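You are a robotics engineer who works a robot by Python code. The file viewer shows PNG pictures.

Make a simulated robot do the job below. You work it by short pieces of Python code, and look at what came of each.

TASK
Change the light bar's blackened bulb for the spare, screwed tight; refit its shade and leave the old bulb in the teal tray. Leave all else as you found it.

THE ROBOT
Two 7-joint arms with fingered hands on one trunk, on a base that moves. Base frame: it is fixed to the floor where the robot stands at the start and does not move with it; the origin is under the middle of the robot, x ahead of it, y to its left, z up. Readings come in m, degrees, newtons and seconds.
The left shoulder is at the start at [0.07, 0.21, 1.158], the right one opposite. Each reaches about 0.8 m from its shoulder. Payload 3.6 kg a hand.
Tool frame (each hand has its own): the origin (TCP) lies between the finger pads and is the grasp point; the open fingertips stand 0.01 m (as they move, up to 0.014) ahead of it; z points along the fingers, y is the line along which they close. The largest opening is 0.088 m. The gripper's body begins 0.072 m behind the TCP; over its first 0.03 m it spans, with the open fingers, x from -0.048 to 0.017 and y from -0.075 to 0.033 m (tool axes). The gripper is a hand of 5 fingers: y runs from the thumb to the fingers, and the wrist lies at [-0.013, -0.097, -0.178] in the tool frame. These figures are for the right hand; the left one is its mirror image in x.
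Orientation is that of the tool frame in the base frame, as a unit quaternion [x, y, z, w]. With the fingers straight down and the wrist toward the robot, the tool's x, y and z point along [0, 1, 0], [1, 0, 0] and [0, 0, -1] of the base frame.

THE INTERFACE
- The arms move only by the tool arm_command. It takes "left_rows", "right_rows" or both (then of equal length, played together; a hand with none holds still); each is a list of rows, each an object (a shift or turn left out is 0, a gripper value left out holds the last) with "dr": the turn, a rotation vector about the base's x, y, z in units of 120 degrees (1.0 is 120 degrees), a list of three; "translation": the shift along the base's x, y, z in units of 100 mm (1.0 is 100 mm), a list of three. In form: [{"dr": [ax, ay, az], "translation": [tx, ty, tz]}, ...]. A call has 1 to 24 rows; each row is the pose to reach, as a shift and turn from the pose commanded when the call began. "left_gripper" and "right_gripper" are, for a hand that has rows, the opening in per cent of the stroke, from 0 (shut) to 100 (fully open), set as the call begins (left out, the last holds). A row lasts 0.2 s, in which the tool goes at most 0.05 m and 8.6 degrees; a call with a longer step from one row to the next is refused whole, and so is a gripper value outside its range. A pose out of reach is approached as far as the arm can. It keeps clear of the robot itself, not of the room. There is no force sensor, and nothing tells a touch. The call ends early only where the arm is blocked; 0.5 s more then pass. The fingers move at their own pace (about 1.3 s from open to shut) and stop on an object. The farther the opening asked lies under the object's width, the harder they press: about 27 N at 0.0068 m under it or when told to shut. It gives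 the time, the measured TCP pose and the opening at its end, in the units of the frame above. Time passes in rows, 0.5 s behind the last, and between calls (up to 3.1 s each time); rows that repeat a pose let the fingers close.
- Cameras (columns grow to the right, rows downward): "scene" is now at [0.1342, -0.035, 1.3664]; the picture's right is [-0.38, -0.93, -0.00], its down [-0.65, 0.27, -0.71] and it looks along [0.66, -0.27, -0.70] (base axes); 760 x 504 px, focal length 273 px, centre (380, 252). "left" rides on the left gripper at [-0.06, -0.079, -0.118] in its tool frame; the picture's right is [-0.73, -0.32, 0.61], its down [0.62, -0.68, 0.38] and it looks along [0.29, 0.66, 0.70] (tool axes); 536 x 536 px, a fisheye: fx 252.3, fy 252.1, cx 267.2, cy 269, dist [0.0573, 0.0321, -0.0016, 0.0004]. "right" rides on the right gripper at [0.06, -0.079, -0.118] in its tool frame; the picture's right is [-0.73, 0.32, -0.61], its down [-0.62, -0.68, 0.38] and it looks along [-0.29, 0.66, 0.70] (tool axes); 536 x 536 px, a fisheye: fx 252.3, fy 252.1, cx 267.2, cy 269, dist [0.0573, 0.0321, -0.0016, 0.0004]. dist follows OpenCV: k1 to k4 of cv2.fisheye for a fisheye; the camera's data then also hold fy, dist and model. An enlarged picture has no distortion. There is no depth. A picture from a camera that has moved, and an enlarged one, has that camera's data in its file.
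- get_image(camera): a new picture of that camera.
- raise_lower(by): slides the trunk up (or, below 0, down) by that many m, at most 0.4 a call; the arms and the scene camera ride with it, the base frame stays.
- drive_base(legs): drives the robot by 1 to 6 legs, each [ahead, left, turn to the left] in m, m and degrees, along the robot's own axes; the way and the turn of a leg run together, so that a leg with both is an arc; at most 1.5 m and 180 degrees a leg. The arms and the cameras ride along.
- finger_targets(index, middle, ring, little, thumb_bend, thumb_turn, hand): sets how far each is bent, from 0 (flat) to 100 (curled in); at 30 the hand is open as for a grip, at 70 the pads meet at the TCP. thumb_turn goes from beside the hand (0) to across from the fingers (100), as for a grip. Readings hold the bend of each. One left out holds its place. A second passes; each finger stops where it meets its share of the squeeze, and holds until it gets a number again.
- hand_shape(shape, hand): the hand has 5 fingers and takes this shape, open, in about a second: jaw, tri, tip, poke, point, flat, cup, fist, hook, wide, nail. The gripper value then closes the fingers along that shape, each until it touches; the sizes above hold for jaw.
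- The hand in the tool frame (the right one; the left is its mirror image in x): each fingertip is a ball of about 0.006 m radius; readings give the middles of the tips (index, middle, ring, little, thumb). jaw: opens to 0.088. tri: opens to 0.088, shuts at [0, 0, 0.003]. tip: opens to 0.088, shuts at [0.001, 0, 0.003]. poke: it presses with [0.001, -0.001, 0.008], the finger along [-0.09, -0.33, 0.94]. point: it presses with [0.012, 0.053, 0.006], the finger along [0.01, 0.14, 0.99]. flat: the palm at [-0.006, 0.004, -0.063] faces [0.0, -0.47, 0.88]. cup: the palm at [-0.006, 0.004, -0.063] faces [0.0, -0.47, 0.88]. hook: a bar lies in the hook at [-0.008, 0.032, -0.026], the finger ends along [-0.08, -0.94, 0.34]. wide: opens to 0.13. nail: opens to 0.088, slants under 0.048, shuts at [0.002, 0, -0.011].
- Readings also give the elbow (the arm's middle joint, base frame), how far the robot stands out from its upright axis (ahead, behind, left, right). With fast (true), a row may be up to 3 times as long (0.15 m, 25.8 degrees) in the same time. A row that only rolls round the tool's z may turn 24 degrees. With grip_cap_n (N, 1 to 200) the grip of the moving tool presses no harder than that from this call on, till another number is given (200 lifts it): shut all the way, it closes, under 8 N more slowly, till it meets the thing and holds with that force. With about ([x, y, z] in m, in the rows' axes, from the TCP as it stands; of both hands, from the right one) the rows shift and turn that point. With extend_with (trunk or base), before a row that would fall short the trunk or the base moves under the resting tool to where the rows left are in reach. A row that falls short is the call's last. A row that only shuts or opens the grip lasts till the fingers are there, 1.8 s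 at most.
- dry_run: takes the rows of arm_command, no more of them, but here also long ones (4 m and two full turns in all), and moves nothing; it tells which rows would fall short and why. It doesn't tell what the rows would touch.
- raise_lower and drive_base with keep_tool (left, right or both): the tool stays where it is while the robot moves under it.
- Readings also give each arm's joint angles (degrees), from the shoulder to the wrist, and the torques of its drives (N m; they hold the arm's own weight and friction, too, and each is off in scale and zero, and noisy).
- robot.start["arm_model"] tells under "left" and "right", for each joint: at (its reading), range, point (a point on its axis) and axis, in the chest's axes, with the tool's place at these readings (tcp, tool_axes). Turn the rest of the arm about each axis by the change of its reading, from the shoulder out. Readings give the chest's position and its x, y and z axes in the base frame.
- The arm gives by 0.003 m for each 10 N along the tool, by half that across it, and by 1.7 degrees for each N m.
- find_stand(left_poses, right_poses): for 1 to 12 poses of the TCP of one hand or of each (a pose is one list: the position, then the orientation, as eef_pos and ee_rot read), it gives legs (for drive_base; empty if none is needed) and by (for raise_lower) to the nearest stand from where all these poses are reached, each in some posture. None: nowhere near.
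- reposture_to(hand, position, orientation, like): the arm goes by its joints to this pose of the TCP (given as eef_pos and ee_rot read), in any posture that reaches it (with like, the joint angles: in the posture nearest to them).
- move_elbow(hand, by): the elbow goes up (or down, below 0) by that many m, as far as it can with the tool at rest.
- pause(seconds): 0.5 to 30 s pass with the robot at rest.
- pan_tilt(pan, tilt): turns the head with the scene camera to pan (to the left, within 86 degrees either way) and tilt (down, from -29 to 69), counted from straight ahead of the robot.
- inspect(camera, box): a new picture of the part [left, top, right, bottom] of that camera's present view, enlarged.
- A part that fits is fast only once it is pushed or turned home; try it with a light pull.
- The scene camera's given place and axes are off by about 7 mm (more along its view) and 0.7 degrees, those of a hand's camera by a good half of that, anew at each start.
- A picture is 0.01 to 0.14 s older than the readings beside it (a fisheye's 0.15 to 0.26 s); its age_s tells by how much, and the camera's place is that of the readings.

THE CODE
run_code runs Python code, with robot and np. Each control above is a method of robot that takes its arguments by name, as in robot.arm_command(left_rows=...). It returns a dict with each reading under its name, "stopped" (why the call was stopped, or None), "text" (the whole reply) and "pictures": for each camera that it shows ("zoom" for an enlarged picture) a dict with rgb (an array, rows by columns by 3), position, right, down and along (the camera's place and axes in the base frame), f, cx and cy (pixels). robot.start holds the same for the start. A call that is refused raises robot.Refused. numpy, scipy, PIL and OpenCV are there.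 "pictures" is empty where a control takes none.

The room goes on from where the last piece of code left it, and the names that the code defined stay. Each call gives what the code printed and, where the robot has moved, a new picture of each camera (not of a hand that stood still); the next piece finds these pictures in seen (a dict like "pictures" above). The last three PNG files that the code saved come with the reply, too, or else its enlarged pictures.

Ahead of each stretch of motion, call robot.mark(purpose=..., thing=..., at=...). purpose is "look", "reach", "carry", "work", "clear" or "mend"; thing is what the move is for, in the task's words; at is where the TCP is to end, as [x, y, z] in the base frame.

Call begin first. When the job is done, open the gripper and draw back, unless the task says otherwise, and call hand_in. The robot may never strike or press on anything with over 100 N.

Request:
begin()

```text
The code runs in /workdir/runs/start0.
clock: 0.0
left_eef_pos: [0.5845, 0.0107, 1.1671]
left_ee_rot: [0.707, 0.707, 0.001, -0.001]
left_width: 0.0879
left_shape: jaw
left_bend: [30.0, 30.0, 30.0, 30.0, 30.0, 97.0]
left_fingertips: [[-0.0054, 0.0494, 0.0025], [0.0094, 0.05, 0.0032], [0.0235, 0.0495, -0.0002], [0.0364, 0.0478, -0.0156], [-0.0007, -0.05, 0.0008]]
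left_joint angles: [118.1, 17.1, -95.3, 81.1, 82.6, -80.9, 65.0]
left_joint torques: [20.15, 0.38, 3.88, -2.82, -0.28, 0.16, -0.02]
left_elbow: [0.3373, 0.2681, 1.2941]
right_eef_pos: [0.3634, -0.3546, 1.0713]
right_ee_rot: [0.707, 0.707, 0.0, -0.001]
right_width: 0.0875
right_shape: jaw
right_bend: [30.0, 30.0, 30.0, 30.0, 30.0, 97.0]
right_fingertips: [[0.0046, 0.0494, 0.0025], [-0.0095, 0.0503, 0.0038], [-0.0225, 0.0501, -0.0005], [-0.0369, 0.0481, -0.0159], [0.0001, -0.0497, 0.0006]]
right_joint angles: [-64.2, 77.9, 89.9, 138.9, 83.1, -80.9, 37.3]
right_joint torques: [3.58, 4.02, 4.71, -1.4, -0.26, 0.41, 0.02]
right_elbow: [0.0393, -0.5184, 1.1407]
trunk travel left (down, up): [-0.694, 0.246]
robot x, y, heading: [-0.001, -0.002, 0.1]
stands out: [0.649, 0.267, 0.337, 0.583]
chest position: [0.0019, -0.0012, 1.1573]
chest axes: [[1.0, 0.0, -0.0022], [0.0, 1.0, 0.0013], [0.0022, -0.0013, 1.0]]
head pan, tilt: [-22.2, 44.3]
at 0 s; pictures: scene, right, left
```

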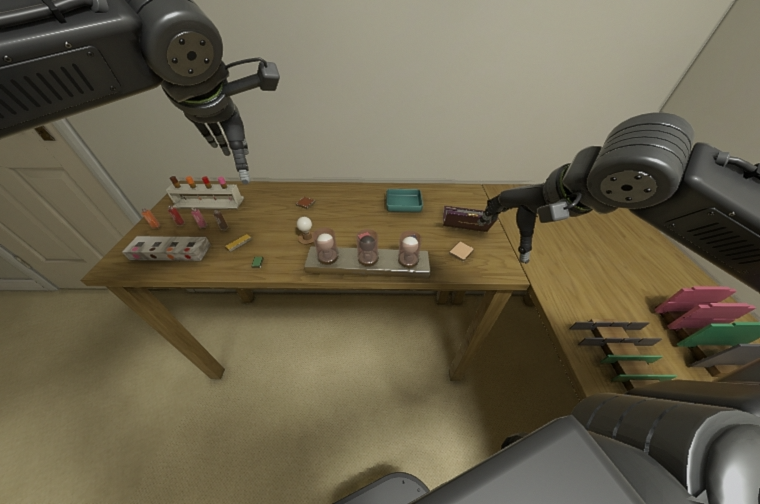

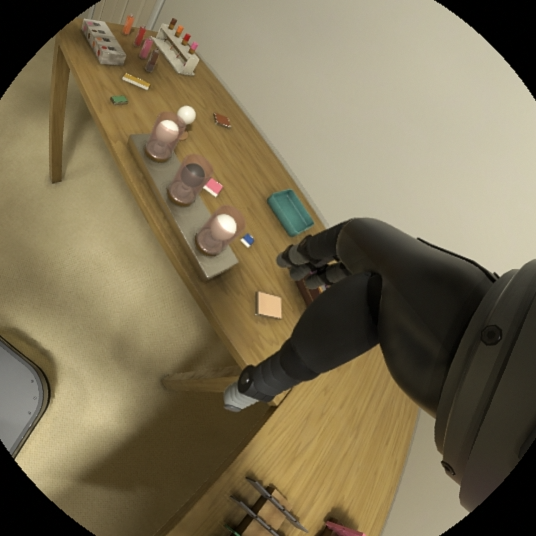

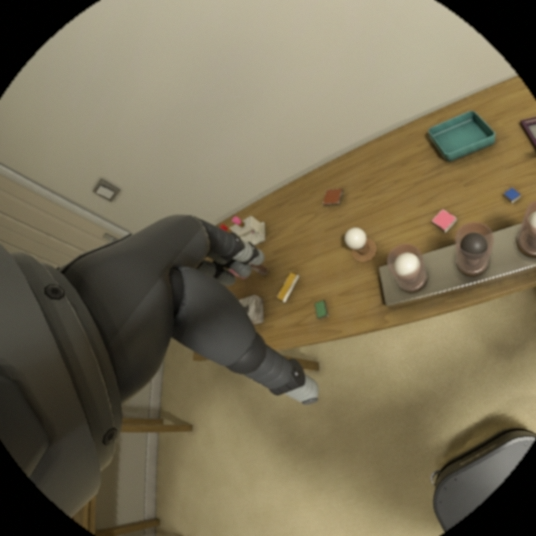

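```python
from PIL import Image
import json
S=robot.start
print(S.keys())
print(S['arm_model'])
for k,v in S['pictures'].items(): print(k,{a:b for a,b in v.items() if a!='rgb'})
z1=robot.inspect(camera='scene',box=[285,190,445,296])
z2=robot.inspect(camera='right',box=[120,90,270,290])
z3=robot.inspect(camera='left',box=[330,180,536,330])
for z in (z1,z2,z3):
    p=z['pictures']['zoom']; print(p['rgb'].shape,{a:b for a,b in p.items() if a!='rgb'})
```

```text
dict_keys(['stopped', 'text', 'clock', 'left_eef_pos', 'left_ee_rot', 'left_width', 'left_shape', 'left_bend', 'left_fingertips', 'left_joint angles', 'left_joint torques', 'left_elbow', 'right_eef_pos', 'right_ee_rot', 'right_width', 'right_shape', 'right_bend', 'right_fingertips', 'right_joint angles', 'right_joint torques', 'right_elbow', 'trunk travel left (down, up)', 'robot x, y, heading', 'stands out', 'chest position', 'chest axes', 'head pan, tilt', 'pictures', 'arm_model'])
{'left': {'at': [118.05, 17.12, -95.33, 81.1, 82.62, -80.87, 65.02], 'range': [[-66.0, 170.0], [-23.0, 147.0], [-147.0, 147.0], [2.0, 144.0], [-164.0, 164.0], [-81.0, 81.0], [-172.0, 172.0]], 'point': [[0.0675, 0.1439, 0.0001], [0.0675, 0.2118, 0.0], [0.145, 0.239, 0.0415], [0.3347, 0.2746, 0.14], [0.3975, 0.2041, 0.1645], [0.4825, 0.027, 0.1897], [0.5157, 0.0269, 0.1458]], 'axis': [[0.0, -1.0, 0.0013], [-0.4722, 0.0012, 0.8815], [-0.8424, -0.295, -0.4509], [0.4461, 0.0876, -0.8907], [-0.4289, 0.8944, -0.1269], [-0.7218, -0.4238, -0.5472], [-0.6044, 0.0006, 0.7967]], 'slides': [False, False, False, False, False, False, False], 'tcp': [0.5799, 0.0142, 0.0122], 'tool_axes': [[-0.001, 1.0, -0.0014], [1.0, 0.001, 0.0032], [0.0032, -0.0014, -1.0]]}, 'right': {'at': [-64.19, 77.92, 89.87, 138.85, 83.1, -80.93, 37.31], 'range': [[-66.0, 170.0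], [-23.0, 147.0], [-147.0, 147.0], [2.0, 144.0], [-164.0, 164.0], [-81.0, 81.0], [-172.0, 172.0]], 'point': [[0.0675, -0.1408, 0.0005], [0.0675, -0.2087, 0.0006], [0.0501, -0.2987, -0.0077], [0.0354, -0.5148, -0.0147], [0.1183, -0.4823, 0.0254], [0.261, -0.3637, 0.0943], [0.2943, -0.3637, 0.0505]], 'axis': [[0.0, -1.0, 0.0013], [-0.4374, 0.0012, 0.8993], [-0.1881, -0.978, -0.0902], [-0.4354, 0.0007, 0.9002], [0.7209, 0.5992, 0.3482], [0.4829, -0.7947, 0.3677], [0.6046, -0.0012, -0.7966]], 'slides': [False, False, False, False, False, False, False], 'tcp': [0.3585, -0.3513, -0.0832], 'tool_axes': [[-0.0002, 1.0, -0.0017], [1.0, 0.0002, 0.0034], [0.0034, -0.0017, -1.0]]}}
scene {'position': array([ 0.1342, -0.035 ,  1.3664]), 'right': array([-3.786e-01, -9.256e-01, -4.000e-04]), 'down': array([-0.6478,  0.2653, -0.7142]), 'along': array([ 0.6611, -0.2701, -0.7   ]), 'f': 272.7, 'cx': 380.0, 'cy': 252.0, 'age_s': 0.046}
right {'position': array([ 0.2846, -0.295 ,  1.1897]), 'right': array([ 0.3249, -0.7263,  0.6057]), 'down': array([-0.6819, -0.6238, -0.3821]), 'along': array([ 0.6553, -0.2888, -0.698 ]), 'f': 252.3, 'cx': 267.2, 'cy': 269.0, 'fy': 252.1, 'dist': array([ 0.0573,  0.0321, -0.0016,  0.0004]), 'model': 'fisheye', 'age_s': 0.223}
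left {'position': array([ 0.5054, -0.05  ,  1.2842]), 'right': array([-0.3239, -0.7261, -0.6066]), 'down': array([-0.6822,  0.6234, -0.3819]), 'along': array([ 0.6555,  0.2901, -0.6973]), 'f': 252.3, 'cx': 267.2, 'cy': 269.0, 'fy': 252.1, 'dist': array([ 0.0573,  0.0321, -0.0016,  0.0004]), 'model': 'fisheye', 'age_s': 0.205}
(504, 760, 3) {'position': array([ 0.1342, -0.035 ,  1.3664]), 'right': array([-3.786e-01, -9.256e-01, -4.000e-04]), 'down': array([-0.6478,  0.2653, -0.7142]), 'along': array([ 0.6611, -0.2701, -0.7   ]), 'f': 1295.4, 'cx': 451.2, 'cy': 294.8, 'age_s': 0.046}
(536, 536, 3) {'position': array([ 0.2846, -0.295 ,  1.1897]), 'right': array([ 0.3249, -0.7263,  0.6057]), 'down': array([-0.6819, -0.6238, -0.3821]), 'along': array([ 0.6553, -0.2888, -0.698 ]), 'f': 535.2, 'cx': 464.3, 'cy': 486.5, 'age_s': 0.223}
(536, 536, 3) {'position': array([ 0.5054, -0.05  ,  1.2842]), 'right': array([-0.3239, -0.7261, -0.6066]), 'down': array([-0.6822,  0.6234, -0.3819]), 'along': array([ 0.6555,  0.2901, -0.6973]), 'f': 408.6, 'cx': -103.7, 'cy': 302.8, 'age_s': 0.205}
at 0 s; pictures: 002_zoom.png, 003_zoom.png, 004_zoom.png
```

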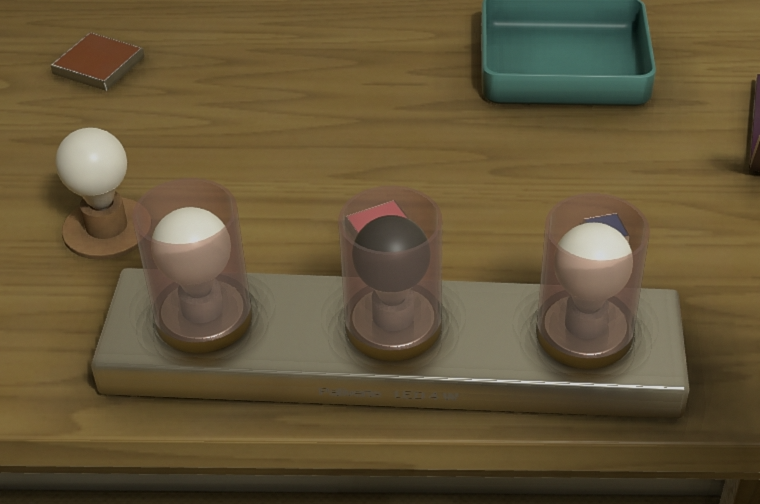

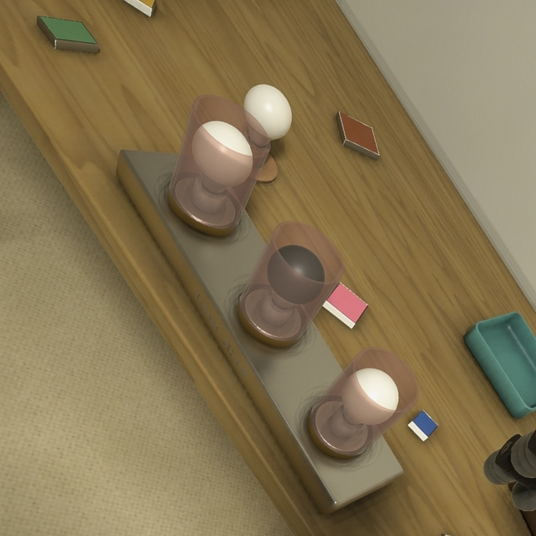

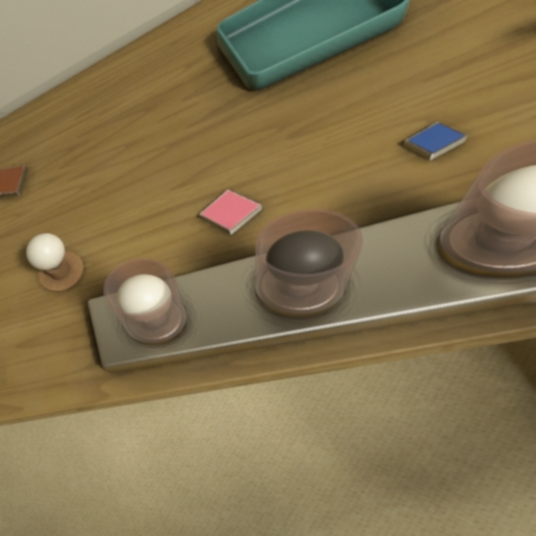

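```python
Z={}
Z['s_mid']=robot.inspect(camera='scene',box=[335,222,405,280])['pictures']['zoom']
Z['s_sp']=robot.inspect(camera='scene',box=[280,210,350,270])['pictures']['zoom']
Z['r_mid']=robot.inspect(camera='right',box=[155,145,225,215])['pictures']['zoom']
Z['s']=z1['pictures']['zoom'];Z['r']=z2['pictures']['zoom'];Z['l']=z3['pictures']['zoom']
for k in ['s_mid','s_sp','r_mid']:
    p=Z[k]; print(p['rgb'].shape,{a:b for a,b in p.items() if a in('f','cx','cy')})
```

```text
(504, 760, 3) {'f': 2369.9, 'cx': 466.9, 'cy': 260.7}
(504, 760, 3) {'f': 2290.9, 'cx': 926.0, 'cy': 352.8}
(536, 536, 3) {'f': 1582.3, 'cx': 801.5, 'cy': 881.9}
at 0 s; pictures: 005_zoom.png, 006_zoom.png, 007_zoom.png
```

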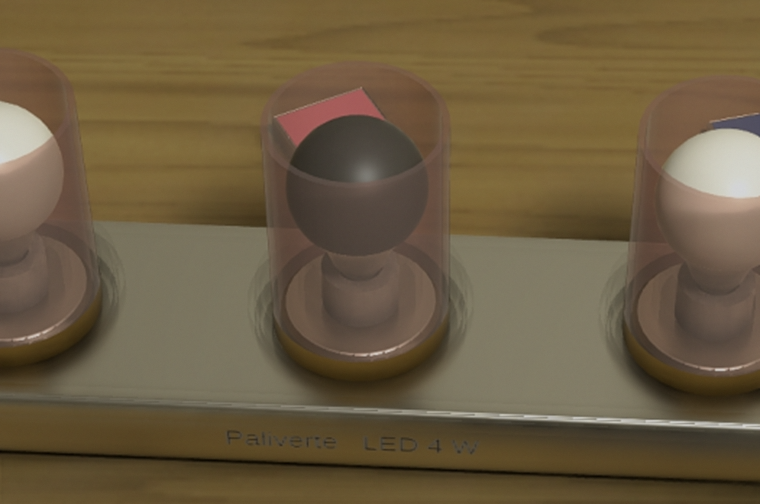

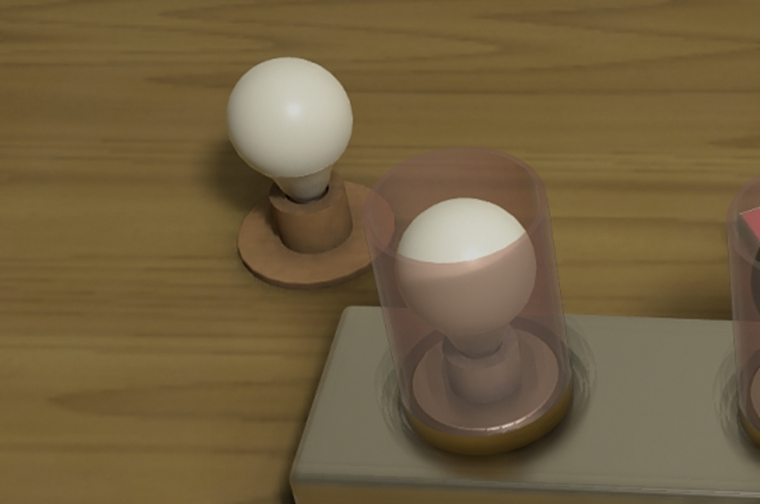

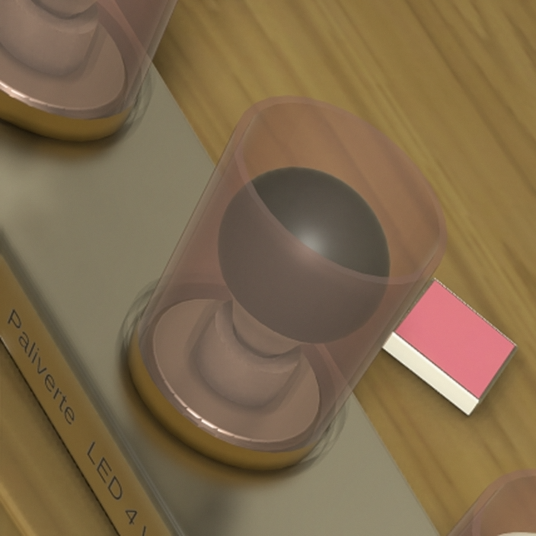

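```python
import cv2
from scipy.spatial.transform import Rotation as Rot
from scipy.optimize import least_squares
def ray(p,u,v):
    if 'dist' in p and p.get('model')=='fisheye':
        K=np.array([[p['f'],0,p['cx']],[0,p['fy'],p['cy']],[0,0,1]])
        x,y=cv2.fisheye.undistortPoints(np.array([[[u,v]]],float),K,np.array(p['dist']))[0,0]
    else:
        x,y=(u-p['cx'])/p['f'],(v-p['cy'])/p['f']
    d=x*p['right']+y*p['down']+p['along']
    return np.array(p['position']),d/np.linalg.norm(d)
def proj(p,X):
    X=np.atleast_2d(X)-p['position']
    c=np.stack([X@p['right'],X@p['down'],X@p['along']],1)
    if 'dist' in p and p.get('model')=='fisheye':
        r=np.hypot(c[:,0],c[:,1]); th=np.arctan2(r,c[:,2]);k=p['dist']
        td=th*(1+k[0]*th**2+k[1]*th**4+k[2]*th**6+k[3]*th**8)
        return np.stack([p['f']*td*c[:,0]/r+p['cx'],p['fy']*td*c[:,1]/r+p['cy']],1)
    return np.stack([p['f']*c[:,0]/c[:,2]+p['cx'],p['f']*c[:,1]/c[:,2]+p['cy']],1)
def tri(obs):
    A=np.zeros((3,3));b=np.zeros(3);R=[ray(*o) for o in obs]
    for o,d in R:
        M=np.eye(3)-np.outer(d,d);A+=M;b+=M@o
    X=np.linalg.solve(A,b)
    return X,[round(float(np.linalg.norm(np.cross(X-o,d)))*1000,1) for o,d in R]
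def onz(p,u,v,z):
    o,d=ray(p,u,v);return o+d*(z-o[2])/d[2]
np.set_printoptions(precision=4,suppress=True)
print('black',tri([(Z['s'],392,254),(Z['r'],296,275),(Z['l'],305,259)]))
print('leftbulb',tri([(Z['s'],191,246),(Z['r'],222,152),(Z['l'],144,298)]))
print('spare',tri([(Z['s'],92,162),(Z['r'],268,112),(Z['l'],46,251)]))
print('rightbulb',tri([(Z['s'],595,260),(Z['r'],370,396)]))
print('pink corner',tri([(Z['r'],353,328),(Z['l'],232,233)]))
print('red card',tri([(Z['s'],98,57),(Z['r'],358,133)]))
print('bar back left',tri([(Z['s'],122,270),(Z['l'],89,300)]))
print('bar front left',tri([(Z['s'],93,362),(Z['r'],121,151),(Z['l'],103,364)]))
print('bar back right',tri([(Z['s'],682,291),(Z['r'],403,472)]))
print('bar front right',tri([(Z['s'],687,389),(Z['r'],335,504)]))
Z['s_tray']=robot.inspect(camera='scene',box=[370,175,450,228])['pictures']['zoom']
Z['r_tray']=robot.inspect(camera='right',box=[255,175,325,245])['pictures']['zoom']
Z['l_mid']=robot.inspect(camera='left',box=[435,210,515,290])['pictures']['zoom']
```

```text
black (array([ 0.6396, -0.2118,  0.8728]), [5.8, 3.2, 3.2])
leftbulb (array([ 0.6877, -0.108 ,  0.8744]), [4.9, 1.9, 3.3])
spare (array([ 0.8223, -0.0739,  0.8447]), [6.0, 1.9, 4.3])
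rightbulb (array([ 0.6109, -0.3203,  0.8538]), [1.8, 1.8])
pink corner (array([ 0.7519, -0.2562,  0.7559]), [14.5, 14.5])
red card (array([ 1.0368, -0.1025,  0.7829]), [1.9, 1.9])
bar back left (array([ 0.7437, -0.0716,  0.8233]), [5.0, 5.0])
bar front left (array([ 0.6796, -0.0393,  0.8117]), [5.7, 3.4, 3.6])
bar back right (array([ 0.6251, -0.3954,  0.7879]), [2.0, 2.0])
bar front right (array([ 0.5496, -0.3575,  0.7871]), [3.7, 3.7])
at 0 s; pictures: 008_zoom.png, 009_zoom.png, 010_zoom.png
```

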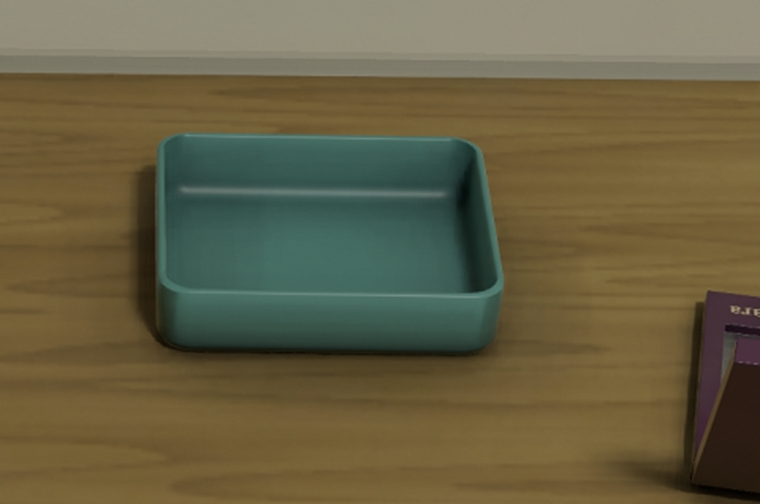

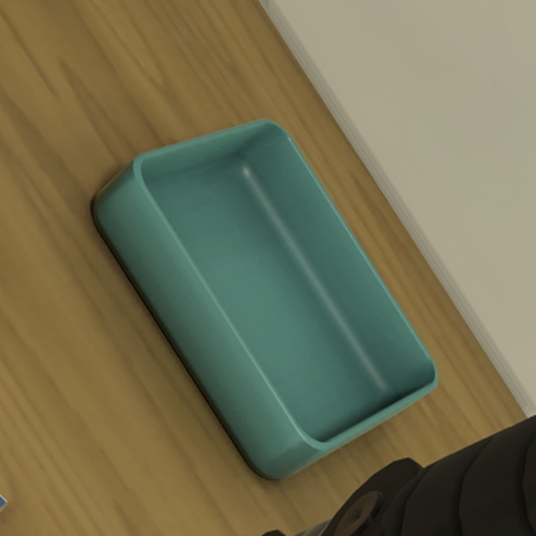

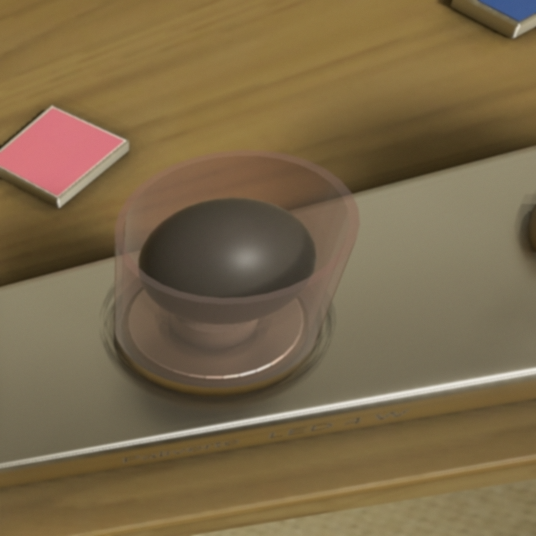

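```python
def zoom(cam,box):
    return robot.inspect(camera=cam,box=[int(b) for b in box])['pictures']['zoom']
P0=S['pictures']
Z['s_R']=zoom('scene',[385,225,455,285])
Z['r_R']=zoom('right',[185,205,260,285])
Z['r_L']=zoom('right',[125,100,200,175])
Z['l_L']=zoom('left',[335,215,435,315])
Z['l_tray']=zoom('left',[415,95,505,185])
def sheet(ims,name,cols=2):
    w=max(i.shape[1] for i in ims);h=max(i.shape[0] for i in ims)
    rows=(len(ims)+cols-1)//cols
    o=np.zeros((rows*h,cols*w,3),np.uint8)
    for k,i in enumerate(ims):
        o[(k//cols)*h:(k//cols)*h+i.shape[0],(k%cols)*w:(k%cols)*w+i.shape[1]]=i
    Image.fromarray(o).save(name)
sheet([Z['r_R']['rgb'],Z['r_L']['rgb']],'a.png')
sheet([Z['l_L']['rgb'],Z['l_tray']['rgb']],'b.png')
sheet([Z['s_R']['rgb']],'c.png',1)
```

```text
at 0 s; pictures: a.png, b.png, c.png
```

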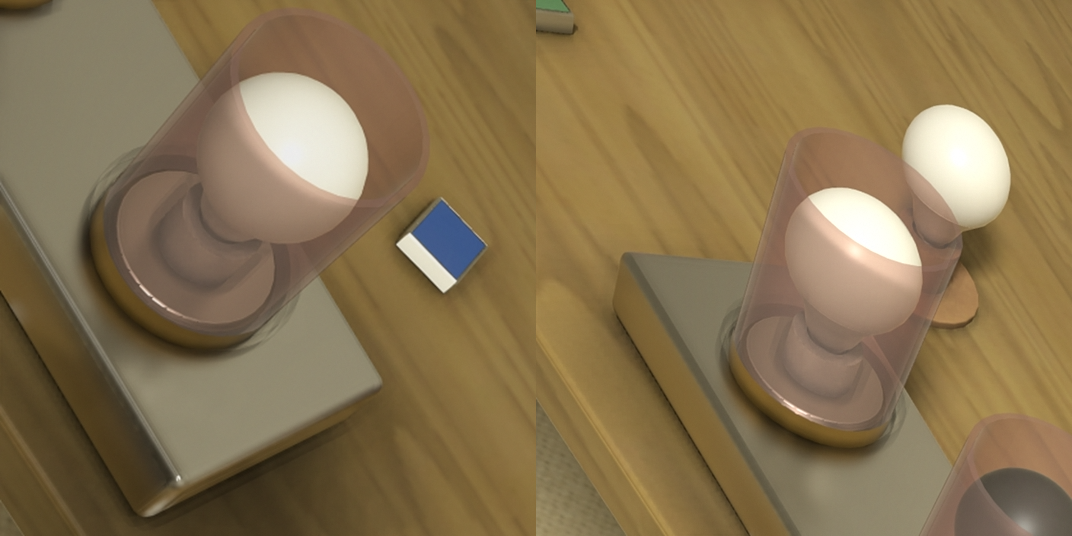

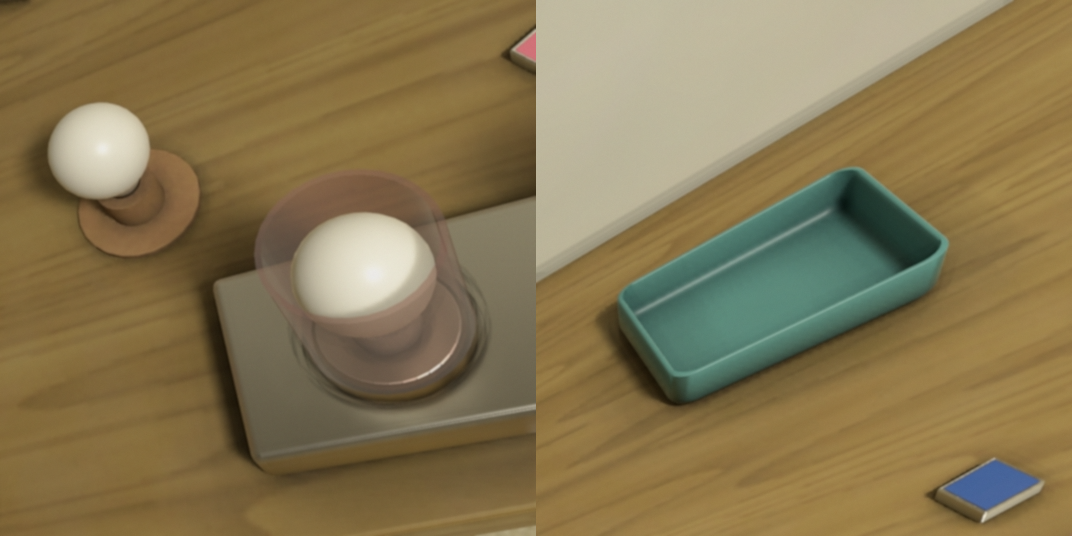

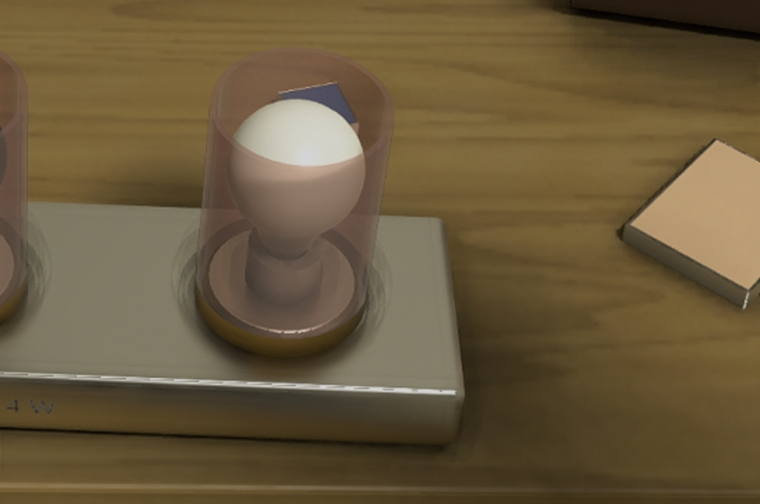

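```python
obs={
'black':[('scene','s_mid',357,185),('right','r_mid',304,255),('left','l_mid',227,258)],
'L':[('scene','s_sp',466,268),('right','r_L',317,261),('left','l_L',364,274)],
'R':[('scene','s_R',296,170),('right','r_R',283,158)],
'spare':[('scene','s_sp',290,118),('right','r_L',420,167),('left','l_L',99,151)],
'pk_l':[('scene','s_mid',274,117),('right','r_mid',436,279)],
'pk_b':[('scene','s_mid',363,88),('right','r_mid',517,346),('left','l_mid',53,106)],
'pk_r':[('right','r_mid',479,402),('left','l_mid',129,143)],
'bl_l':[('scene','s_R',279,93),('right','r_R',441,198),('left','l_tray',401,488)],
'bl_b':[('scene','s_R',336,83),('right','r_R',487,243),('left','l_tray',459,459)],
'bl_r':[('scene','s_R',358,120),('right','r_R',457,281),('left','l_tray',507,480)],
't_fl':[('scene','s_tray',165,288),('right','r_tray',136,160),('left','l_tray',143,374)],
't_bl':[('scene','s_tray',168,139),('right','r_tray',272,121),('left','l_tray',84,297)],
't_br':[('scene','s_tray',473,143),('right','r_tray',436,381),('left','l_tray',317,169)],
't_fr':[('scene','s_tray',495,289),('right','r_tray',320,446),('left','l_tray',410,245)],
'bar_fr':[('scene','s_R',457,392),('right','r_R',179,481)],
'bar_bl':[('scene','s_sp',345,309),('left','l_L',217,284)],
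'bar_br':[('scene','s_R',442,219),('right','r_R',381,383)],
}
def corr(p,c):
    # c: 6-vector, offset and rotation in the camera's own axes
    q=dict(p);M=np.stack([p['right'],p['down'],p['along']],1)
    q['position']=p['position']+M@c[:3]
    M2=M@Rot.from_rotvec(c[3:]).as_matrix()
    q['right'],q['down'],q['along']=M2.T
    return q
cams=['scene','right','left']
names=list(obs)
X0=np.array([tri([(Z[z],u,v) for c,z,u,v in obs[n]])[0] for n in names])
sig={'scene':[.004,.004,.006,.007,.007,.007],'right':[.0025]*3+[.004]*3,'left':[.0025]*3+[.004]*3}
def res(x):
    C={c:x[6*i:6*i+6] for i,c in enumerate(cams)};X=x[18:].reshape(-1,3);r=[]
    for n,P in zip(names,X):
        for c,z,u,v in obs[n]:
            r+=list((proj(corr(Z[z],C[c]),P)[0]-[u,v])/(1.5 if n[0] not in 't' and n[:3]!='bar' else 3))
    for c in cams: r+=list(C[c]/sig[c])
    D=dict(zip(names,X))
    r+=[(D['black'][2]-D['L'][2])/.0005,(D['black'][2]-D['R'][2])/.0005]
    r+=list((D['L']+D['R']-2*D['black'])/.0005)
    for a in ['t_bl','t_br','t_fr']: r.append((D[a][2]-D['t_fl'][2])/.001)
    return np.array(r)
sol=least_squares(res,np.r_[np.zeros(18),X0.ravel()],loss='soft_l1')
CC={c:sol.x[6*i:6*i+6] for i,c in enumerate(cams)};D=dict(zip(names,sol.x[18:].reshape(-1,3)))
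print(sol.cost,CC)
for n in names: print(n,D[n])
d=D['L']-D['R'];print(np.degrees(np.arctan2(d[1],d[0]))-90,np.linalg.norm(d)/2)
```

```text
10.727922849730897 {'scene': array([ 0.0026, -0.0027, -0.0063, -0.0054,  0.0104, -0.0041]), 'right': array([-0.0012, -0.0004,  0.0025,  0.0001,  0.0012,  0.0004]), 'left': array([-0.0003,  0.0005, -0.0009,  0.0004,  0.0005, -0.0007])}
black [ 0.6381 -0.2153  0.8729]
L [ 0.6863 -0.1117  0.8729]
R [ 0.5898 -0.3189  0.8727]
spare [ 0.8197 -0.077   0.8445]
pk_l [ 0.7664 -0.2286  0.7924]
pk_b [ 0.7681 -0.2643  0.7937]
pk_r [ 0.7313 -0.2678  0.7931]
bl_l [ 0.704  -0.3772  0.792 ]
bl_b [ 0.6985 -0.3989  0.795 ]
bl_r [ 0.6761 -0.3968  0.7942]
t_fl [ 0.8542 -0.3704  0.8167]
t_bl [ 0.9441 -0.4093  0.8168]
t_br [ 0.8958 -0.5221  0.8167]
t_fr [ 0.8072 -0.4839  0.8166]
bar_fr [ 0.5316 -0.3541  0.8107]
bar_bl [ 0.7467 -0.0763  0.8138]
bar_br [ 0.6014 -0.3875  0.8141]
-24.96592350369515 0.11427311112235726
at 0 s; pictures: none, as the robot has not moved
```

```python
def camof(k): return {'s':'scene','r':'right','l':'left'}[k[0]]
def cz(k): return corr(Z[k],CC[camof(k)])
def circ(c,r,z,n=120):
    t=np.linspace(0,2*np.pi,n);return np.stack([c[0]+r*np.cos(t),c[1]+r*np.sin(t),np.full(n,z)],1)
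def fitcirc(p,pts,c,r0,z0):
    def f(x):
        return [np.hypot(*(onz(p,u,v,x[1])[:2]-c[:2]))-x[0] for u,v in pts]
    s=least_squares(f,[r0,z0]);return s.x,np.abs(s.fun).max()
B=D['black']
print('top s',fitcirc(cz('s_mid'),[(263,125),(451,125),(357,62),(357,187),(290,80),(425,82)],B,.028,.9))
print('top r',fitcirc(cz('r_mid'),[(237,140),(290,96),(447,235),(400,284),(300,245),(390,133)],B,.028,.9))
print('collar s',fitcirc(cz('s_mid'),[(286,300),(436,302),(360,354)],B,.025,.83))
print('collar r',fitcirc(cz('r_mid'),[(153,340),(200,418),(270,443),(318,405),(195,298)],B,.025,.83))
print('seat bottom s',fitcirc(cz('s_mid'),[(275,328),(447,330),(360,382)],B,.025,.82))
print('seat top s',fitcirc(cz('s_mid'),[(274,312),(449,314),(360,366)],B,.025,.82))
print('socket top s',fitcirc(cz('s_mid'),[(322,272),(398,274),(360,297)],B,.012,.84))
print('socket bot s',fitcirc(cz('s_mid'),[(323,302),(398,304),(360,328)],B,.012,.83))
for k,n,w in [('s_mid','black',141),('s_sp','spare',122)]:
    p=cz(k);print(n,w/p['f']*((D[n]-p['position'])@p['along']))
sp=D['spare']
print('stand base',fitcirc(cz('s_sp'),[(238,243),(306,284),(394,215),(350,181)],sp,.025,.79))
print('stand top',fitcirc(cz('s_sp'),[(271,197),(306,215),(344,188)],sp,.012,.81))
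print('stand base',fitcirc(cz('l_L'),[(79,212),(130,256),(200,195),(165,150)],sp,.025,.79))
```

```text
top s (array([0.0284, 0.8988]), np.float64(0.000492168716449165))
top r (array([0.0287, 0.8998]), np.float64(0.0011741935745938556))
collar s (array([0.0243, 0.8227]), np.float64(1.1382582321532025e-05))
collar r (array([0.0244, 0.8223]), np.float64(0.0006239971165679578))
seat bottom s (array([0.0285, 0.8141]), np.float64(3.3495837386592064e-05))
seat top s (array([0.0288, 0.8218]), np.float64(0.0003220840340523584))
socket top s (array([0.0123, 0.8362]), np.float64(1.4176787349736916e-05))
socket bot s (array([0.0122, 0.822 ]), np.float64(0.00017631227332761887))
black 0.04362425418264857
spare 0.0443824924411346
stand base (array([0.0296, 0.7901]), np.float64(0.00040332623511748003))
stand top (array([0.0134, 0.8095]), np.float64(8.904478425379031e-05))
stand base (array([0.0294, 0.7907]), np.float64(0.0004101406312993425))
at 0 s; pictures: none, as the robot has not moved
```

```python
AM=S['arm_model']
class Arm:
    def __init__(s,h):
        m=AM[h];s.at=np.radians(m['at']);s.rng=np.radians(m['range']);s.p=np.array(m['point']);s.a=np.array(m['axis']);s.a/=np.linalg.norm(s.a,axis=1)[:,None]
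        s.t=np.array(m['tcp']);s.R=Rot.from_matrix(np.array(m['tool_axes']).T).as_matrix()
        s.K=[np.array([[0,-a[2],a[1]],[a[2],0,-a[0]],[-a[1],a[0],0]]) for a in s.a]
    def fk(s,q):
        R=np.eye(3);t=np.zeros(3);P=[];A=[]
        for i in range(7):
            P.append(R@s.p[i]+t);A.append(R@s.a[i])
            d=q[i]-s.at[i];Ri=np.eye(3)+np.sin(d)*s.K[i]+(1-np.cos(d))*s.K[i]@s.K[i]
            t=t+R@(s.p[i]-Ri@s.p[i]);R=R@Ri
        p=R@s.t+t;P=np.array(P);A=np.array(A)
        J=np.vstack([np.cross(A,p-P).T,A.T])
        return p,R@s.R,J,P
    def ik(s,p,R,q0,margin=2,it=60,center=0.05):
        q=q0.copy();lo=s.rng[:,0]+np.radians(margin);hi=s.rng[:,1]-np.radians(margin)
        for k in range(it):
            pp,RR,J,_=s.fk(q)
            e=np.r_[p-pp,0.3*Rot.from_matrix(R@RR.T).as_rotvec()];J=J.copy();J[3:]*=0.3
            if np.linalg.norm(e)<2e-4 and k>3: return q,True
            mid=(lo+hi)/2;g=-((q-mid)/(hi-lo)*2)**5*center
            free=np.ones(7,bool)
            for _ in range(3):
                Jf=J*free
                Ji=Jf.T@np.linalg.inv(Jf@Jf.T+1e-4*np.eye(6))
                dq=Ji@e+(np.eye(7)-Ji@Jf)@(g*free)*(k<it-15)
                bad=((q>=hi)&(dq>0))|((q<=lo)&(dq<0))
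                if not (bad&free).any():break
                free&=~bad
            dq*=min(1,0.25/max(np.abs(dq).max(),1e-9))
            q=np.clip(q+dq,lo,hi)
        return q,np.linalg.norm(e)<1e-3
AR={'left':Arm('left'),'right':Arm('right')}
RD=np.array([[0,1,0],[1,0,0],[0,0,-1.]]).T
def Rz(a): return Rot.from_euler('z',a,degrees=True).as_matrix()
def toolR(yaw,tilt=0):
    # tilt>0: fingers point back toward the wrist side (wrist comes over the TCP)
    return Rz(yaw)@Rot.from_euler('y',tilt,degrees=True).as_matrix()@RD
def yawrange(h,p,tilt,q0):
    A=AR[h];q,ok=A.ik(p,toolR(30 if h=='right' else -30,tilt),q0,it=150)
    if not ok: return None
    out=[]
    for sg in (-1,1):
        qq=q.copy();y=30 if h=='right' else -30
        while abs(y)<330:
            q2,ok=A.ik(p,toolR(y+sg*10,tilt),qq)
            if not ok or np.abs(q2-qq).max()>0.6:break
            qq=q2;y+=sg*10
        out.append(y)
    return out
q0=AR['right'].at.copy()
for tilt in (0,15):
  for zc in (1.158,1.25,1.33,1.40):
    print(tilt,zc,[(d,s,yawrange('right',np.array([d,-s,0.873-zc]),tilt,q0)) for d in (0.38,0.45) for s in (0.05,0.15)])
sc=corr(P0['scene'],CC['scene'])
nv=np.array([np.cos(np.radians(-25)),np.sin(np.radians(-25)),0]);tv=np.array([-nv[1],nv[0],0])
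def nt(X): return np.array([(X-B)@nv,(X-B)@tv,X[2]])
for nm,u,v,z in [('edge L',83,280,.787),('edge R',530,286,.787),('side tbl',600,400,.787),('back',400,183,.787),('legR',457,380,0),('legL',218,377,0),('base',390,474,.25),('lipstick',222,230,.787),('box',205,262,.787),('yellow',238,243,.79),('green',257,263,.79),('palette',445,222,.787)]:
    print(nm,nt(onz(sc,u,v,z)))
print('robot',nt(np.zeros(3)))
```

```text
0 1.158 [(0.38, 0.05, None), (0.38, 0.15, [20, 130]), (0.45, 0.05, None), (0.45, 0.15, [0, 100])]
0 1.25 [(0.38, 0.05, None), (0.38, 0.15, None), (0.45, 0.05, None), (0.45, 0.15, None)]
0 1.33 [(0.38, 0.05, None), (0.38, 0.15, None), (0.45, 0.05, None), (0.45, 0.15, None)]
0 1.4 [(0.38, 0.05, None), (0.38, 0.15, None), (0.45, 0.05, None), (0.45, 0.15, None)]
15 1.158 [(0.38, 0.05, None), (0.38, 0.15, [-20, 140]), (0.45, 0.05, None), (0.45, 0.15, [0, 90])]
15 1.25 [(0.38, 0.05, None), (0.38, 0.15, None), (0.45, 0.05, None), (0.45, 0.15, None)]
15 1.33 [(0.38, 0.05, None), (0.38, 0.15, None), (0.45, 0.05, None), (0.45, 0.15, None)]
15 1.4 [(0.38, 0.05, None), (0.38, 0.15, None), (0.45, 0.05, None), (0.45, 0.15, None)]
edge L [-0.0962  0.7721  0.787 ]
edge R [-0.0543 -0.4469  0.787 ]
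side tbl [-0.3384 -0.4869  0.787 ]
back [ 0.462  -0.0967  0.787 ]
legR [-0.0147 -0.4182  0.    ]
legL [-0.0555  0.7437  0.    ]
base [-0.4133 -0.0901  0.25  ]
lipstick [0.1305 0.4919 0.787 ]
box [-0.0132  0.4759  0.787 ]
yellow [0.0686 0.4115 0.79  ]
green [-0.0119  0.3219  0.79  ]
palette [ 0.2143 -0.2496  0.787 ]
robot [-0.6694 -0.0745  0.    ]
at 0 s; pictures: none, as the robot has not moved
```

```python
import time
rng=np.random.default_rng(0)
def sols(h,p,R,n=12):
    A=AR[h];out=[]
    for i in range(n):
        q0=np.radians([rng.uniform(-40,120),rng.uniform(0,90),rng.uniform(-100,100),rng.uniform(40,120),rng.uniform(-120,120),rng.uniform(-70,70),rng.uniform(-120,120)])
        q,ok=A.ik(p,R,q0,it=80)
        if ok: out.append(q)
    return out
t0=time.time()
for zc in (1.158,1.33):
    for q in sols('right',np.array([0.42,-0.08,0.873-zc]),toolR(30)):
        print(zc,np.degrees(q).round(0),AR['right'].fk(q)[3][3].round(2))
print(time.time()-t0)
```

```text
1.158 [ 59.  49. -80. 131.  37. -69.  54.] [ 0.26 -0.42 -0.11]
1.158 [  39.   43.  -57.  131. -146.   79. -139.] [ 0.23 -0.4  -0.18]
1.158 [  91.   46. -115.  131.   37.  -56.   74.] [ 0.3  -0.41 -0.01]
1.33 [ 14.  34. -51. 108.  16. -56.  27.] [ 0.15 -0.36 -0.25]
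1.33 [ -8.  -6.  -8. 108.   8. -67. -26.] [ 0.05 -0.17 -0.31]
1.33 [  59.   40. -108.  108.   12.  -46.   75.] [ 0.28 -0.39 -0.14]
1.33 [ -9. -15.  -2. 108.   6. -68. -35.] [ 0.05 -0.13 -0.3 ]
1.33 [ -9. -20.   2. 108.   5. -69. -41.] [ 0.05 -0.11 -0.29]
1.905400276184082
at 0 s; pictures: none, as the robot has not moved
```

```python
q0=np.radians([30,40,-70,110,16,-55,40])
for tilt in (0,15):
  for zc in (1.158,1.22,1.28,1.34,1.40):
    print(tilt,zc,[(d,s,yawrange('right',np.array([d,-s,0.873-zc]),tilt,q0)) for d in (0.34,0.40,0.46) for s in (0.05,0.18)])
```

```text
0 1.158 [(0.34, 0.05, None), (0.34, 0.18, None), (0.4, 0.05, [-80, 230]), (0.4, 0.18, [0, 230]), (0.46, 0.05, [-100, 170]), (0.46, 0.18, [-100, 170])]
0 1.22 [(0.34, 0.05, [30, 280]), (0.34, 0.18, [20, 280]), (0.4, 0.05, [-50, 240]), (0.4, 0.18, [0, 240]), (0.46, 0.05, [-90, 180]), (0.46, 0.18, [-90, 190])]
0 1.28 [(0.34, 0.05, [-30, 280]), (0.34, 0.18, [-50, 280]), (0.4, 0.05, [10, 240]), (0.4, 0.18, [-10, 240]), (0.46, 0.05, [-90, 180]), (0.46, 0.18, [-90, 210])]
0 1.34 [(0.34, 0.05, [-50, 280]), (0.34, 0.18, [-60, 280]), (0.4, 0.05, [-40, 240]), (0.4, 0.18, [-60, 240]), (0.46, 0.05, [-40, 170]), (0.46, 0.18, [-60, 200])]
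0 1.4 [(0.34, 0.05, [-60, 90]), (0.34, 0.18, [-80, 80]), (0.4, 0.05, [-60, 220]), (0.4, 0.18, [-80, 70]), (0.46, 0.05, [-60, 140]), (0.46, 0.18, [-80, 50])]
15 1.158 [(0.34, 0.05, [-50, 270]), (0.34, 0.18, [30, 260]), (0.4, 0.05, [-80, 250]), (0.4, 0.18, [-80, 240]), (0.46, 0.05, [-100, 240]), (0.46, 0.18, [-100, 230])]
15 1.22 [(0.34, 0.05, [-50, 280]), (0.34, 0.18, [-60, 270]), (0.4, 0.05, [-70, 260]), (0.4, 0.18, [-80, 240]), (0.46, 0.05, [-90, 240]), (0.46, 0.18, [-90, 230])]
15 1.28 [(0.34, 0.05, [-50, 280]), (0.34, 0.18, [-70, 270]), (0.4, 0.05, [-70, 260]), (0.4, 0.18, [-80, 250]), (0.46, 0.05, [-90, 240]), (0.46, 0.18, [-100, 230])]
15 1.34 [(0.34, 0.05, [-60, 280]), (0.34, 0.18, [-70, 270]), (0.4, 0.05, [-70, 250]), (0.4, 0.18, [-90, 250]), (0.46, 0.05, [-90, 230]), (0.46, 0.18, [-100, 220])]
15 1.4 [(0.34, 0.05, [-60, 270]), (0.34, 0.18, [-80, 270]), (0.4, 0.05, [-80, 250]), (0.4, 0.18, [-90, 240]), (0.46, 0.05, [-100, 220]), (0.46, 0.18, [-110, 210])]
at 0 s; pictures: none, as the robot has not moved
```

```python
last=S
def pose(h,r=None):
    r=r or last
    return np.array(r[h+'_eef_pos']),Rot.from_quat(r[h+'_ee_rot']).as_matrix()
def mkrows(p0,R0,poses):
    return [{'translation':[float(x) for x in (p-p0)*10],'dr':[float(x) for x in Rot.from_matrix(R@R0.T).as_rotvec(degrees=True)/120]} for p,R in poses]
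p0,R0=pose('right')
for d,s,dz in [(0.42,0.10,0),(0.42,0.10,0.07),(0.40,0.10,0.12)]:
    P=np.array([d,-s,0.873-dz])
    ps=[(P+[0,0,0.08],toolR(-30)),(P,toolR(-30))]+[(P,toolR(y)) for y in range(0,241,30)]+[(P,toolR(y)) for y in range(180,-31,-60)]
    r=robot.dry_run(right_rows=mkrows(p0,R0,ps))
    print(d,s,dz,r['text'])
```

```text
0.42 0.1 0 right hand would fall short: row 1, 2, 3, 4, 6, 7, 8, 9, 10, 11, 12, 13, 14, 15 (row 1: joint 1, 4, 6 at its end (1 is at the shoulder); short by 0.238 m and 25.0 degrees; another posture of the arm reaches the last pose; with extend_with the robot looks for a place from which the rows are in reach)
right fingertips at the last pose, as now bent (base frame): [[0.468, -0.094, 0.872], [0.469, -0.108, 0.871], [0.469, -0.122, 0.874], [0.467, -0.134, 0.89], [0.369, -0.099, 0.873]]
0.42 0.1 0.07 right hand would fall short: row 1, 2, 3, 4, 5, 6, 7, 8, 9, 10, 11, 12, 13, 14, 15 (row 1: joint 4, 6 at its end (1 is at the shoulder); short by 0.273 m and 25.0 degrees; another posture of the arm reaches the last pose; with extend_with the robot looks for a place from which the rows are in reach)
right fingertips at the last pose, as now bent (base frame): [[0.468, -0.094, 0.802], [0.469, -0.108, 0.801], [0.469, -0.122, 0.804], [0.467, -0.134, 0.82], [0.369, -0.099, 0.803]]
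0.4 0.1 0.12 right hand would fall short: row 1, 2, 3, 4, 5, 6, 7, 8, 9, 10, 11, 12, 13, 14, 15 (row 1: joint 4, 6 at its end (1 is at the shoulder); short by 0.307 m and 27.0 degrees; another posture of the arm reaches the last pose; with extend_with the robot looks for a place from which the rows are in reach)
right fingertips at the last pose, as now bent (base frame): [[0.448, -0.094, 0.752], [0.449, -0.108, 0.751], [0.449, -0.122, 0.754], [0.447, -0.134, 0.77], [0.349, -0.099, 0.753]]
at 0 s; pictures: scene
```

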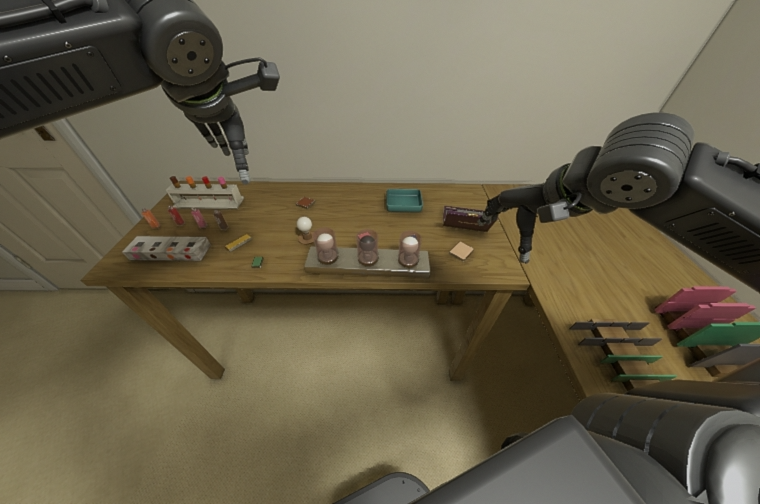

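```python
def path(h,P,yaws,q,tilt=0,center=0.02):
    out=[]
    for y in yaws:
        q,ok=AR[h].ik(P,toolR(y,tilt),q,center=center,it=100);out.append((y,ok,q.copy()))
    return out
for d,s,zc in [(0.43,0.12,1.158),(0.42,0.12,1.23),(0.41,0.12,1.28)]:
    P=np.array([d,-s,0.873-zc]);print(d,s,zc)
    q,ok=AR['right'].ik(P,toolR(180),np.radians([90,40,-110,110,16,-55,-100]),it=150)
    pp=path('right',P,range(180,241,10),q)
    pp=path('right',P,range(240,-61,-10),pp[-1][2])
    for y,ok,q in pp[::3]: print('  ',y,ok,np.degrees(q).round(0),(AR['right'].fk(q)[3][3]+[0,0,zc]).round(2))
```

```text
0.43 0.12 1.158
   240 False [ 112.    6. -139.   98.  119.  -79. -170.] [ 0.36 -0.22  1.25]
   210 True [ 111.    5. -145.   86.  141.  -79. -163.] [ 0.36 -0.22  1.25]
   180 True [ 108.   15. -140.   84.  147.  -77. -143.] [ 0.36 -0.27  1.23]
   150 True [ 106.   26. -136.   89.  150.  -66. -121.] [ 0.35 -0.32  1.22]
   120 True [ 107.   36. -134.   98.  148.  -49.  -97.] [ 0.32 -0.37  1.21]
   90 True [ 112.   42. -140.  110.  140.  -26.  -68.] [ 0.3  -0.4   1.23]
   60 True [ 113.   47. -140.  122.   67.  -18.   25.] [ 0.28 -0.42  1.22]
   30 True [  95.   53. -119.  130.   39.  -49.   69.] [ 0.27 -0.44  1.16]
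   0 True [  88.   46. -112.  132.   35.  -77.   99.] [ 0.3  -0.41  1.14]
   -30 True [ 109.   23. -133.  127.   55.  -79.  142.] [ 0.35 -0.31  1.23]
   -60 True [ 113.   11. -136.  117.   80.  -79.  162.] [ 0.36 -0.25  1.26]
0.42 0.12 1.23
   240 False [  99.    5. -139.   90.  113.  -79. -170.] [ 0.37 -0.22  1.26]
   210 True [  97.    9. -137.   82.  127.  -79. -157.] [ 0.37 -0.24  1.25]
   180 True [  94.   18. -132.   80.  134.  -75. -138.] [ 0.37 -0.28  1.23]
   150 True [  92.   28. -128.   85.  138.  -64. -118.] [ 0.35 -0.33  1.22]
   120 True [  91.   38. -126.   94.  136.  -47.  -95.] [ 0.32 -0.38  1.22]
   90 True [  96.   43. -134.  106.  127.  -23.  -64.] [ 0.31 -0.4   1.24]
   60 True [  88.   51. -125.  117.   54.  -23.   25.] [ 0.28 -0.43  1.21]
   30 True [  70.   54. -105.  125.   26.  -51.   64.] [ 0.26 -0.44  1.15]
   0 True [ 62.  47. -98. 126.  20. -78.  92.] [ 0.27 -0.41  1.12]
   -30 True [  97.   20. -137.  122.   45.  -79.  148.] [ 0.36 -0.3   1.25]
   -60 True [ 101.   10. -138.  112.   70.  -79.  167.] [ 0.37 -0.24  1.27]
0.41 0.12 1.28
   240 True [  90.    6. -137.   86.  106.  -79. -168.] [ 0.37 -0.22  1.26]
   210 True [  87.   10. -133.   78.  119.  -79. -155.] [ 0.37 -0.24  1.25]
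   180 True [  84.   18. -128.   76.  127.  -75. -137.] [ 0.36 -0.28  1.23]
   150 True [  82.   28. -123.   81.  130.  -64. -118.] [ 0.35 -0.33  1.23]
   120 True [  81.   38. -121.   90.  129.  -46.  -95.] [ 0.32 -0.38  1.23]
   90 True [  85.   43. -128.  102.  119.  -22.  -63.] [ 0.3  -0.4   1.24]
   60 True [  72.   52. -114.  112.   48.  -25.   21.] [ 0.26 -0.43  1.21]
   30 True [ 52.  53. -94. 119.  19. -50.  60.] [ 0.23 -0.44  1.15]
   0 True [ 44.  45. -87. 121.  10. -76.  85.] [ 0.23 -0.41  1.11]
   -30 True [  89.   18. -138.  117.   39.  -79.  150.] [ 0.36 -0.29  1.26]
   -60 True [  92.    8. -140.  108.   65.  -79.  170.] [ 0.37 -0.23  1.27]
at 0 s; pictures: none, as the robot has not moved
```

```python
p0,R0=pose('left')
for dz in (0.0,0.07):
  for yw in (-20,-45,-70):
    P=np.array([0.42,-0.12,0.88-dz])
    ps=[(P+[0,0,0.12],toolR(yw)),(P,toolR(yw)),(P+[0,0,0.11],toolR(yw)),(P+[0.0,0.33,0.11],toolR(yw)),(P+[0.0,0.33,0.0],toolR(yw))]
    r=robot.dry_run(left_rows=mkrows(p0,R0,ps))
    print(dz,yw,r['text'].split('\n')[0])
def tiltR(yaw,beta,back=0):
    return toolR(yaw,back)@Rot.from_euler('y',-beta,degrees=True).as_matrix()
print(tiltR(90,45))
for zc in (1.158,1.23):
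  for yw in (40,60,80):
    q,ok=AR['right'].ik(np.array([0.72,-0.229,0.815-zc]),tiltR(yw,45),np.radians([60,40,-80,60,16,-40,40]),it=150);print(zc,yw,ok,np.degrees(q).round(0))
```

```text
0.0 -20 every row is in reach
0.0 -45 every row is in reach
0.0 -70 every row is in reach
0.07 -20 every row is in reach
0.07 -45 every row is in reach
0.07 -70 every row is in reach
[[-0.7071  0.      0.7071]
 [ 0.      1.     -0.    ]
 [-0.7071  0.     -0.7071]]
1.158 40 True [ 68.  29. -90.  61.  20. -36.  16.]
1.158 60 True [  76.   33. -109.   60.   37.  -12.    3.]
1.158 80 True [  85.   27. -134.   49.   32.   20.   17.]
1.23 40 True [ 61.  21. -91.  44.  12. -26.  23.]
1.23 60 True [  67.   25. -107.   43.   21.   -3.   17.]
1.23 80 True [  66.   18. -119.   20.   15.   31.   23.]
at 0 s; pictures: scene
```

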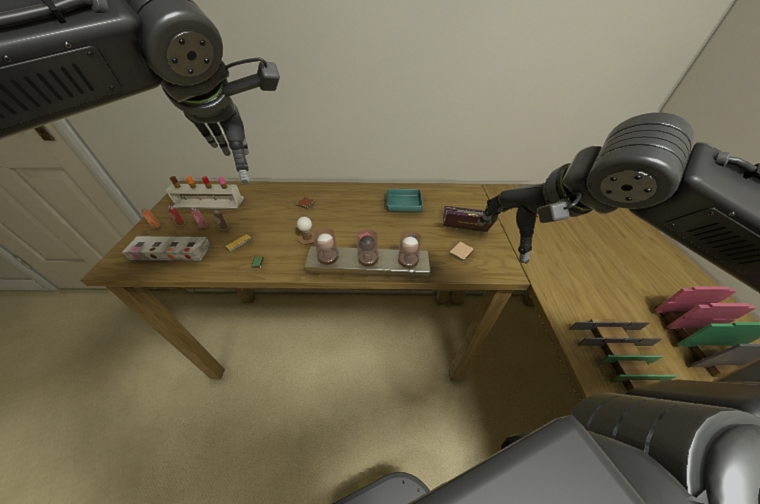

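```python
def show(r,h=None):
    print('stopped',r['stopped'],'clock',r['clock'],'base',r['robot x, y, heading'],'chest',r['chest position'])
    for a in ([h] if h else ['left','right']):
        print(a,r[a+'_eef_pos'],r[a+'_ee_rot'],'w',r[a+'_width'],'bend',r[a+'_bend']);print('   q',r[a+'_joint angles'],'tq',r[a+'_joint torques'],'elbow',r[a+'_elbow'])
tgt=B-0.42*nv+0.12*tv
th=np.radians(-25.1);V=np.array([[np.sin(th)/th,-(1-np.cos(th))/th],[(1-np.cos(th))/th,np.sin(th)/th]])
v=np.linalg.solve(V,tgt[:2]-[-0.001,-0.002]);print(tgt,v)
robot.mark(purpose='reach',thing="the blackened bulb's shade",at=[0.638,-0.215,0.88])
last=robot.drive_base(legs=[[float(v[0]),float(v[1]),-25.1]]);show(last)
last=robot.raise_lower(by=0.06);show(last)
```

```text
[0.3082 0.0709 0.8729] [0.2883 0.1395]
stopped None clock 2.9 base [0.306, 0.0735, -25.1] chest [0.3086, 0.0707, 1.157]
left [0.8418, -0.1658, 1.1676] [0.844, 0.536, 0.0, -0.001] w 0.0879 bend [30.0, 30.0, 30.0, 30.0, 30.0, 97.0]
   q [118.1, 17.0, -95.3, 81.0, 82.7, -81.0, 65.0] tq [19.45, 0.97, 3.6, -3.16, -0.31, 0.21, -0.07] elbow [0.7289, 0.177, 1.2949]
right [0.4854, -0.4007, 1.0722] [0.844, 0.536, 0.001, -0.001] w 0.0875 bend [30.0, 30.0, 30.0, 30.0, 30.0, 97.0]
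   q [-64.1, 77.9, 89.9, 138.8, 83.2, -81.0, 37.3] tq [3.41, 4.74, 4.32, -1.7, -0.32, 0.51, 0.12] elbow [0.1215, -0.4074, 1.1412]
stopped None clock 4.4 base [0.306, 0.0735, -25.1] chest [0.3107, 0.0712, 1.2172]
left [0.8424, -0.1659, 1.2266] [0.844, 0.536, 0.0, -0.002] w 0.0879 bend [30.0, 30.0, 30.0, 30.0, 30.0, 97.0]
   q [118.0, 17.0, -95.3, 80.9, 82.7, -81.0, 64.9] tq [20.81, 0.71, 3.83, -2.55, -0.32, 0.08, -0.04] elbow [0.7287, 0.1787, 1.3585]
right [0.4871, -0.4007, 1.1313] [0.844, 0.536, 0.001, -0.001] w 0.0875 bend [30.0, 30.0, 30.0, 30.0, 30.0, 97.0]
   q [-63.9, 78.0, 89.7, 138.8, 83.2, -81.0, 37.4] tq [4.01, 4.43, 4.75, -1.22, -0.18, 0.36, 0.11] elbow [0.1249, -0.4091, 1.2023]
at 4 s; pictures: scene, right, left
```

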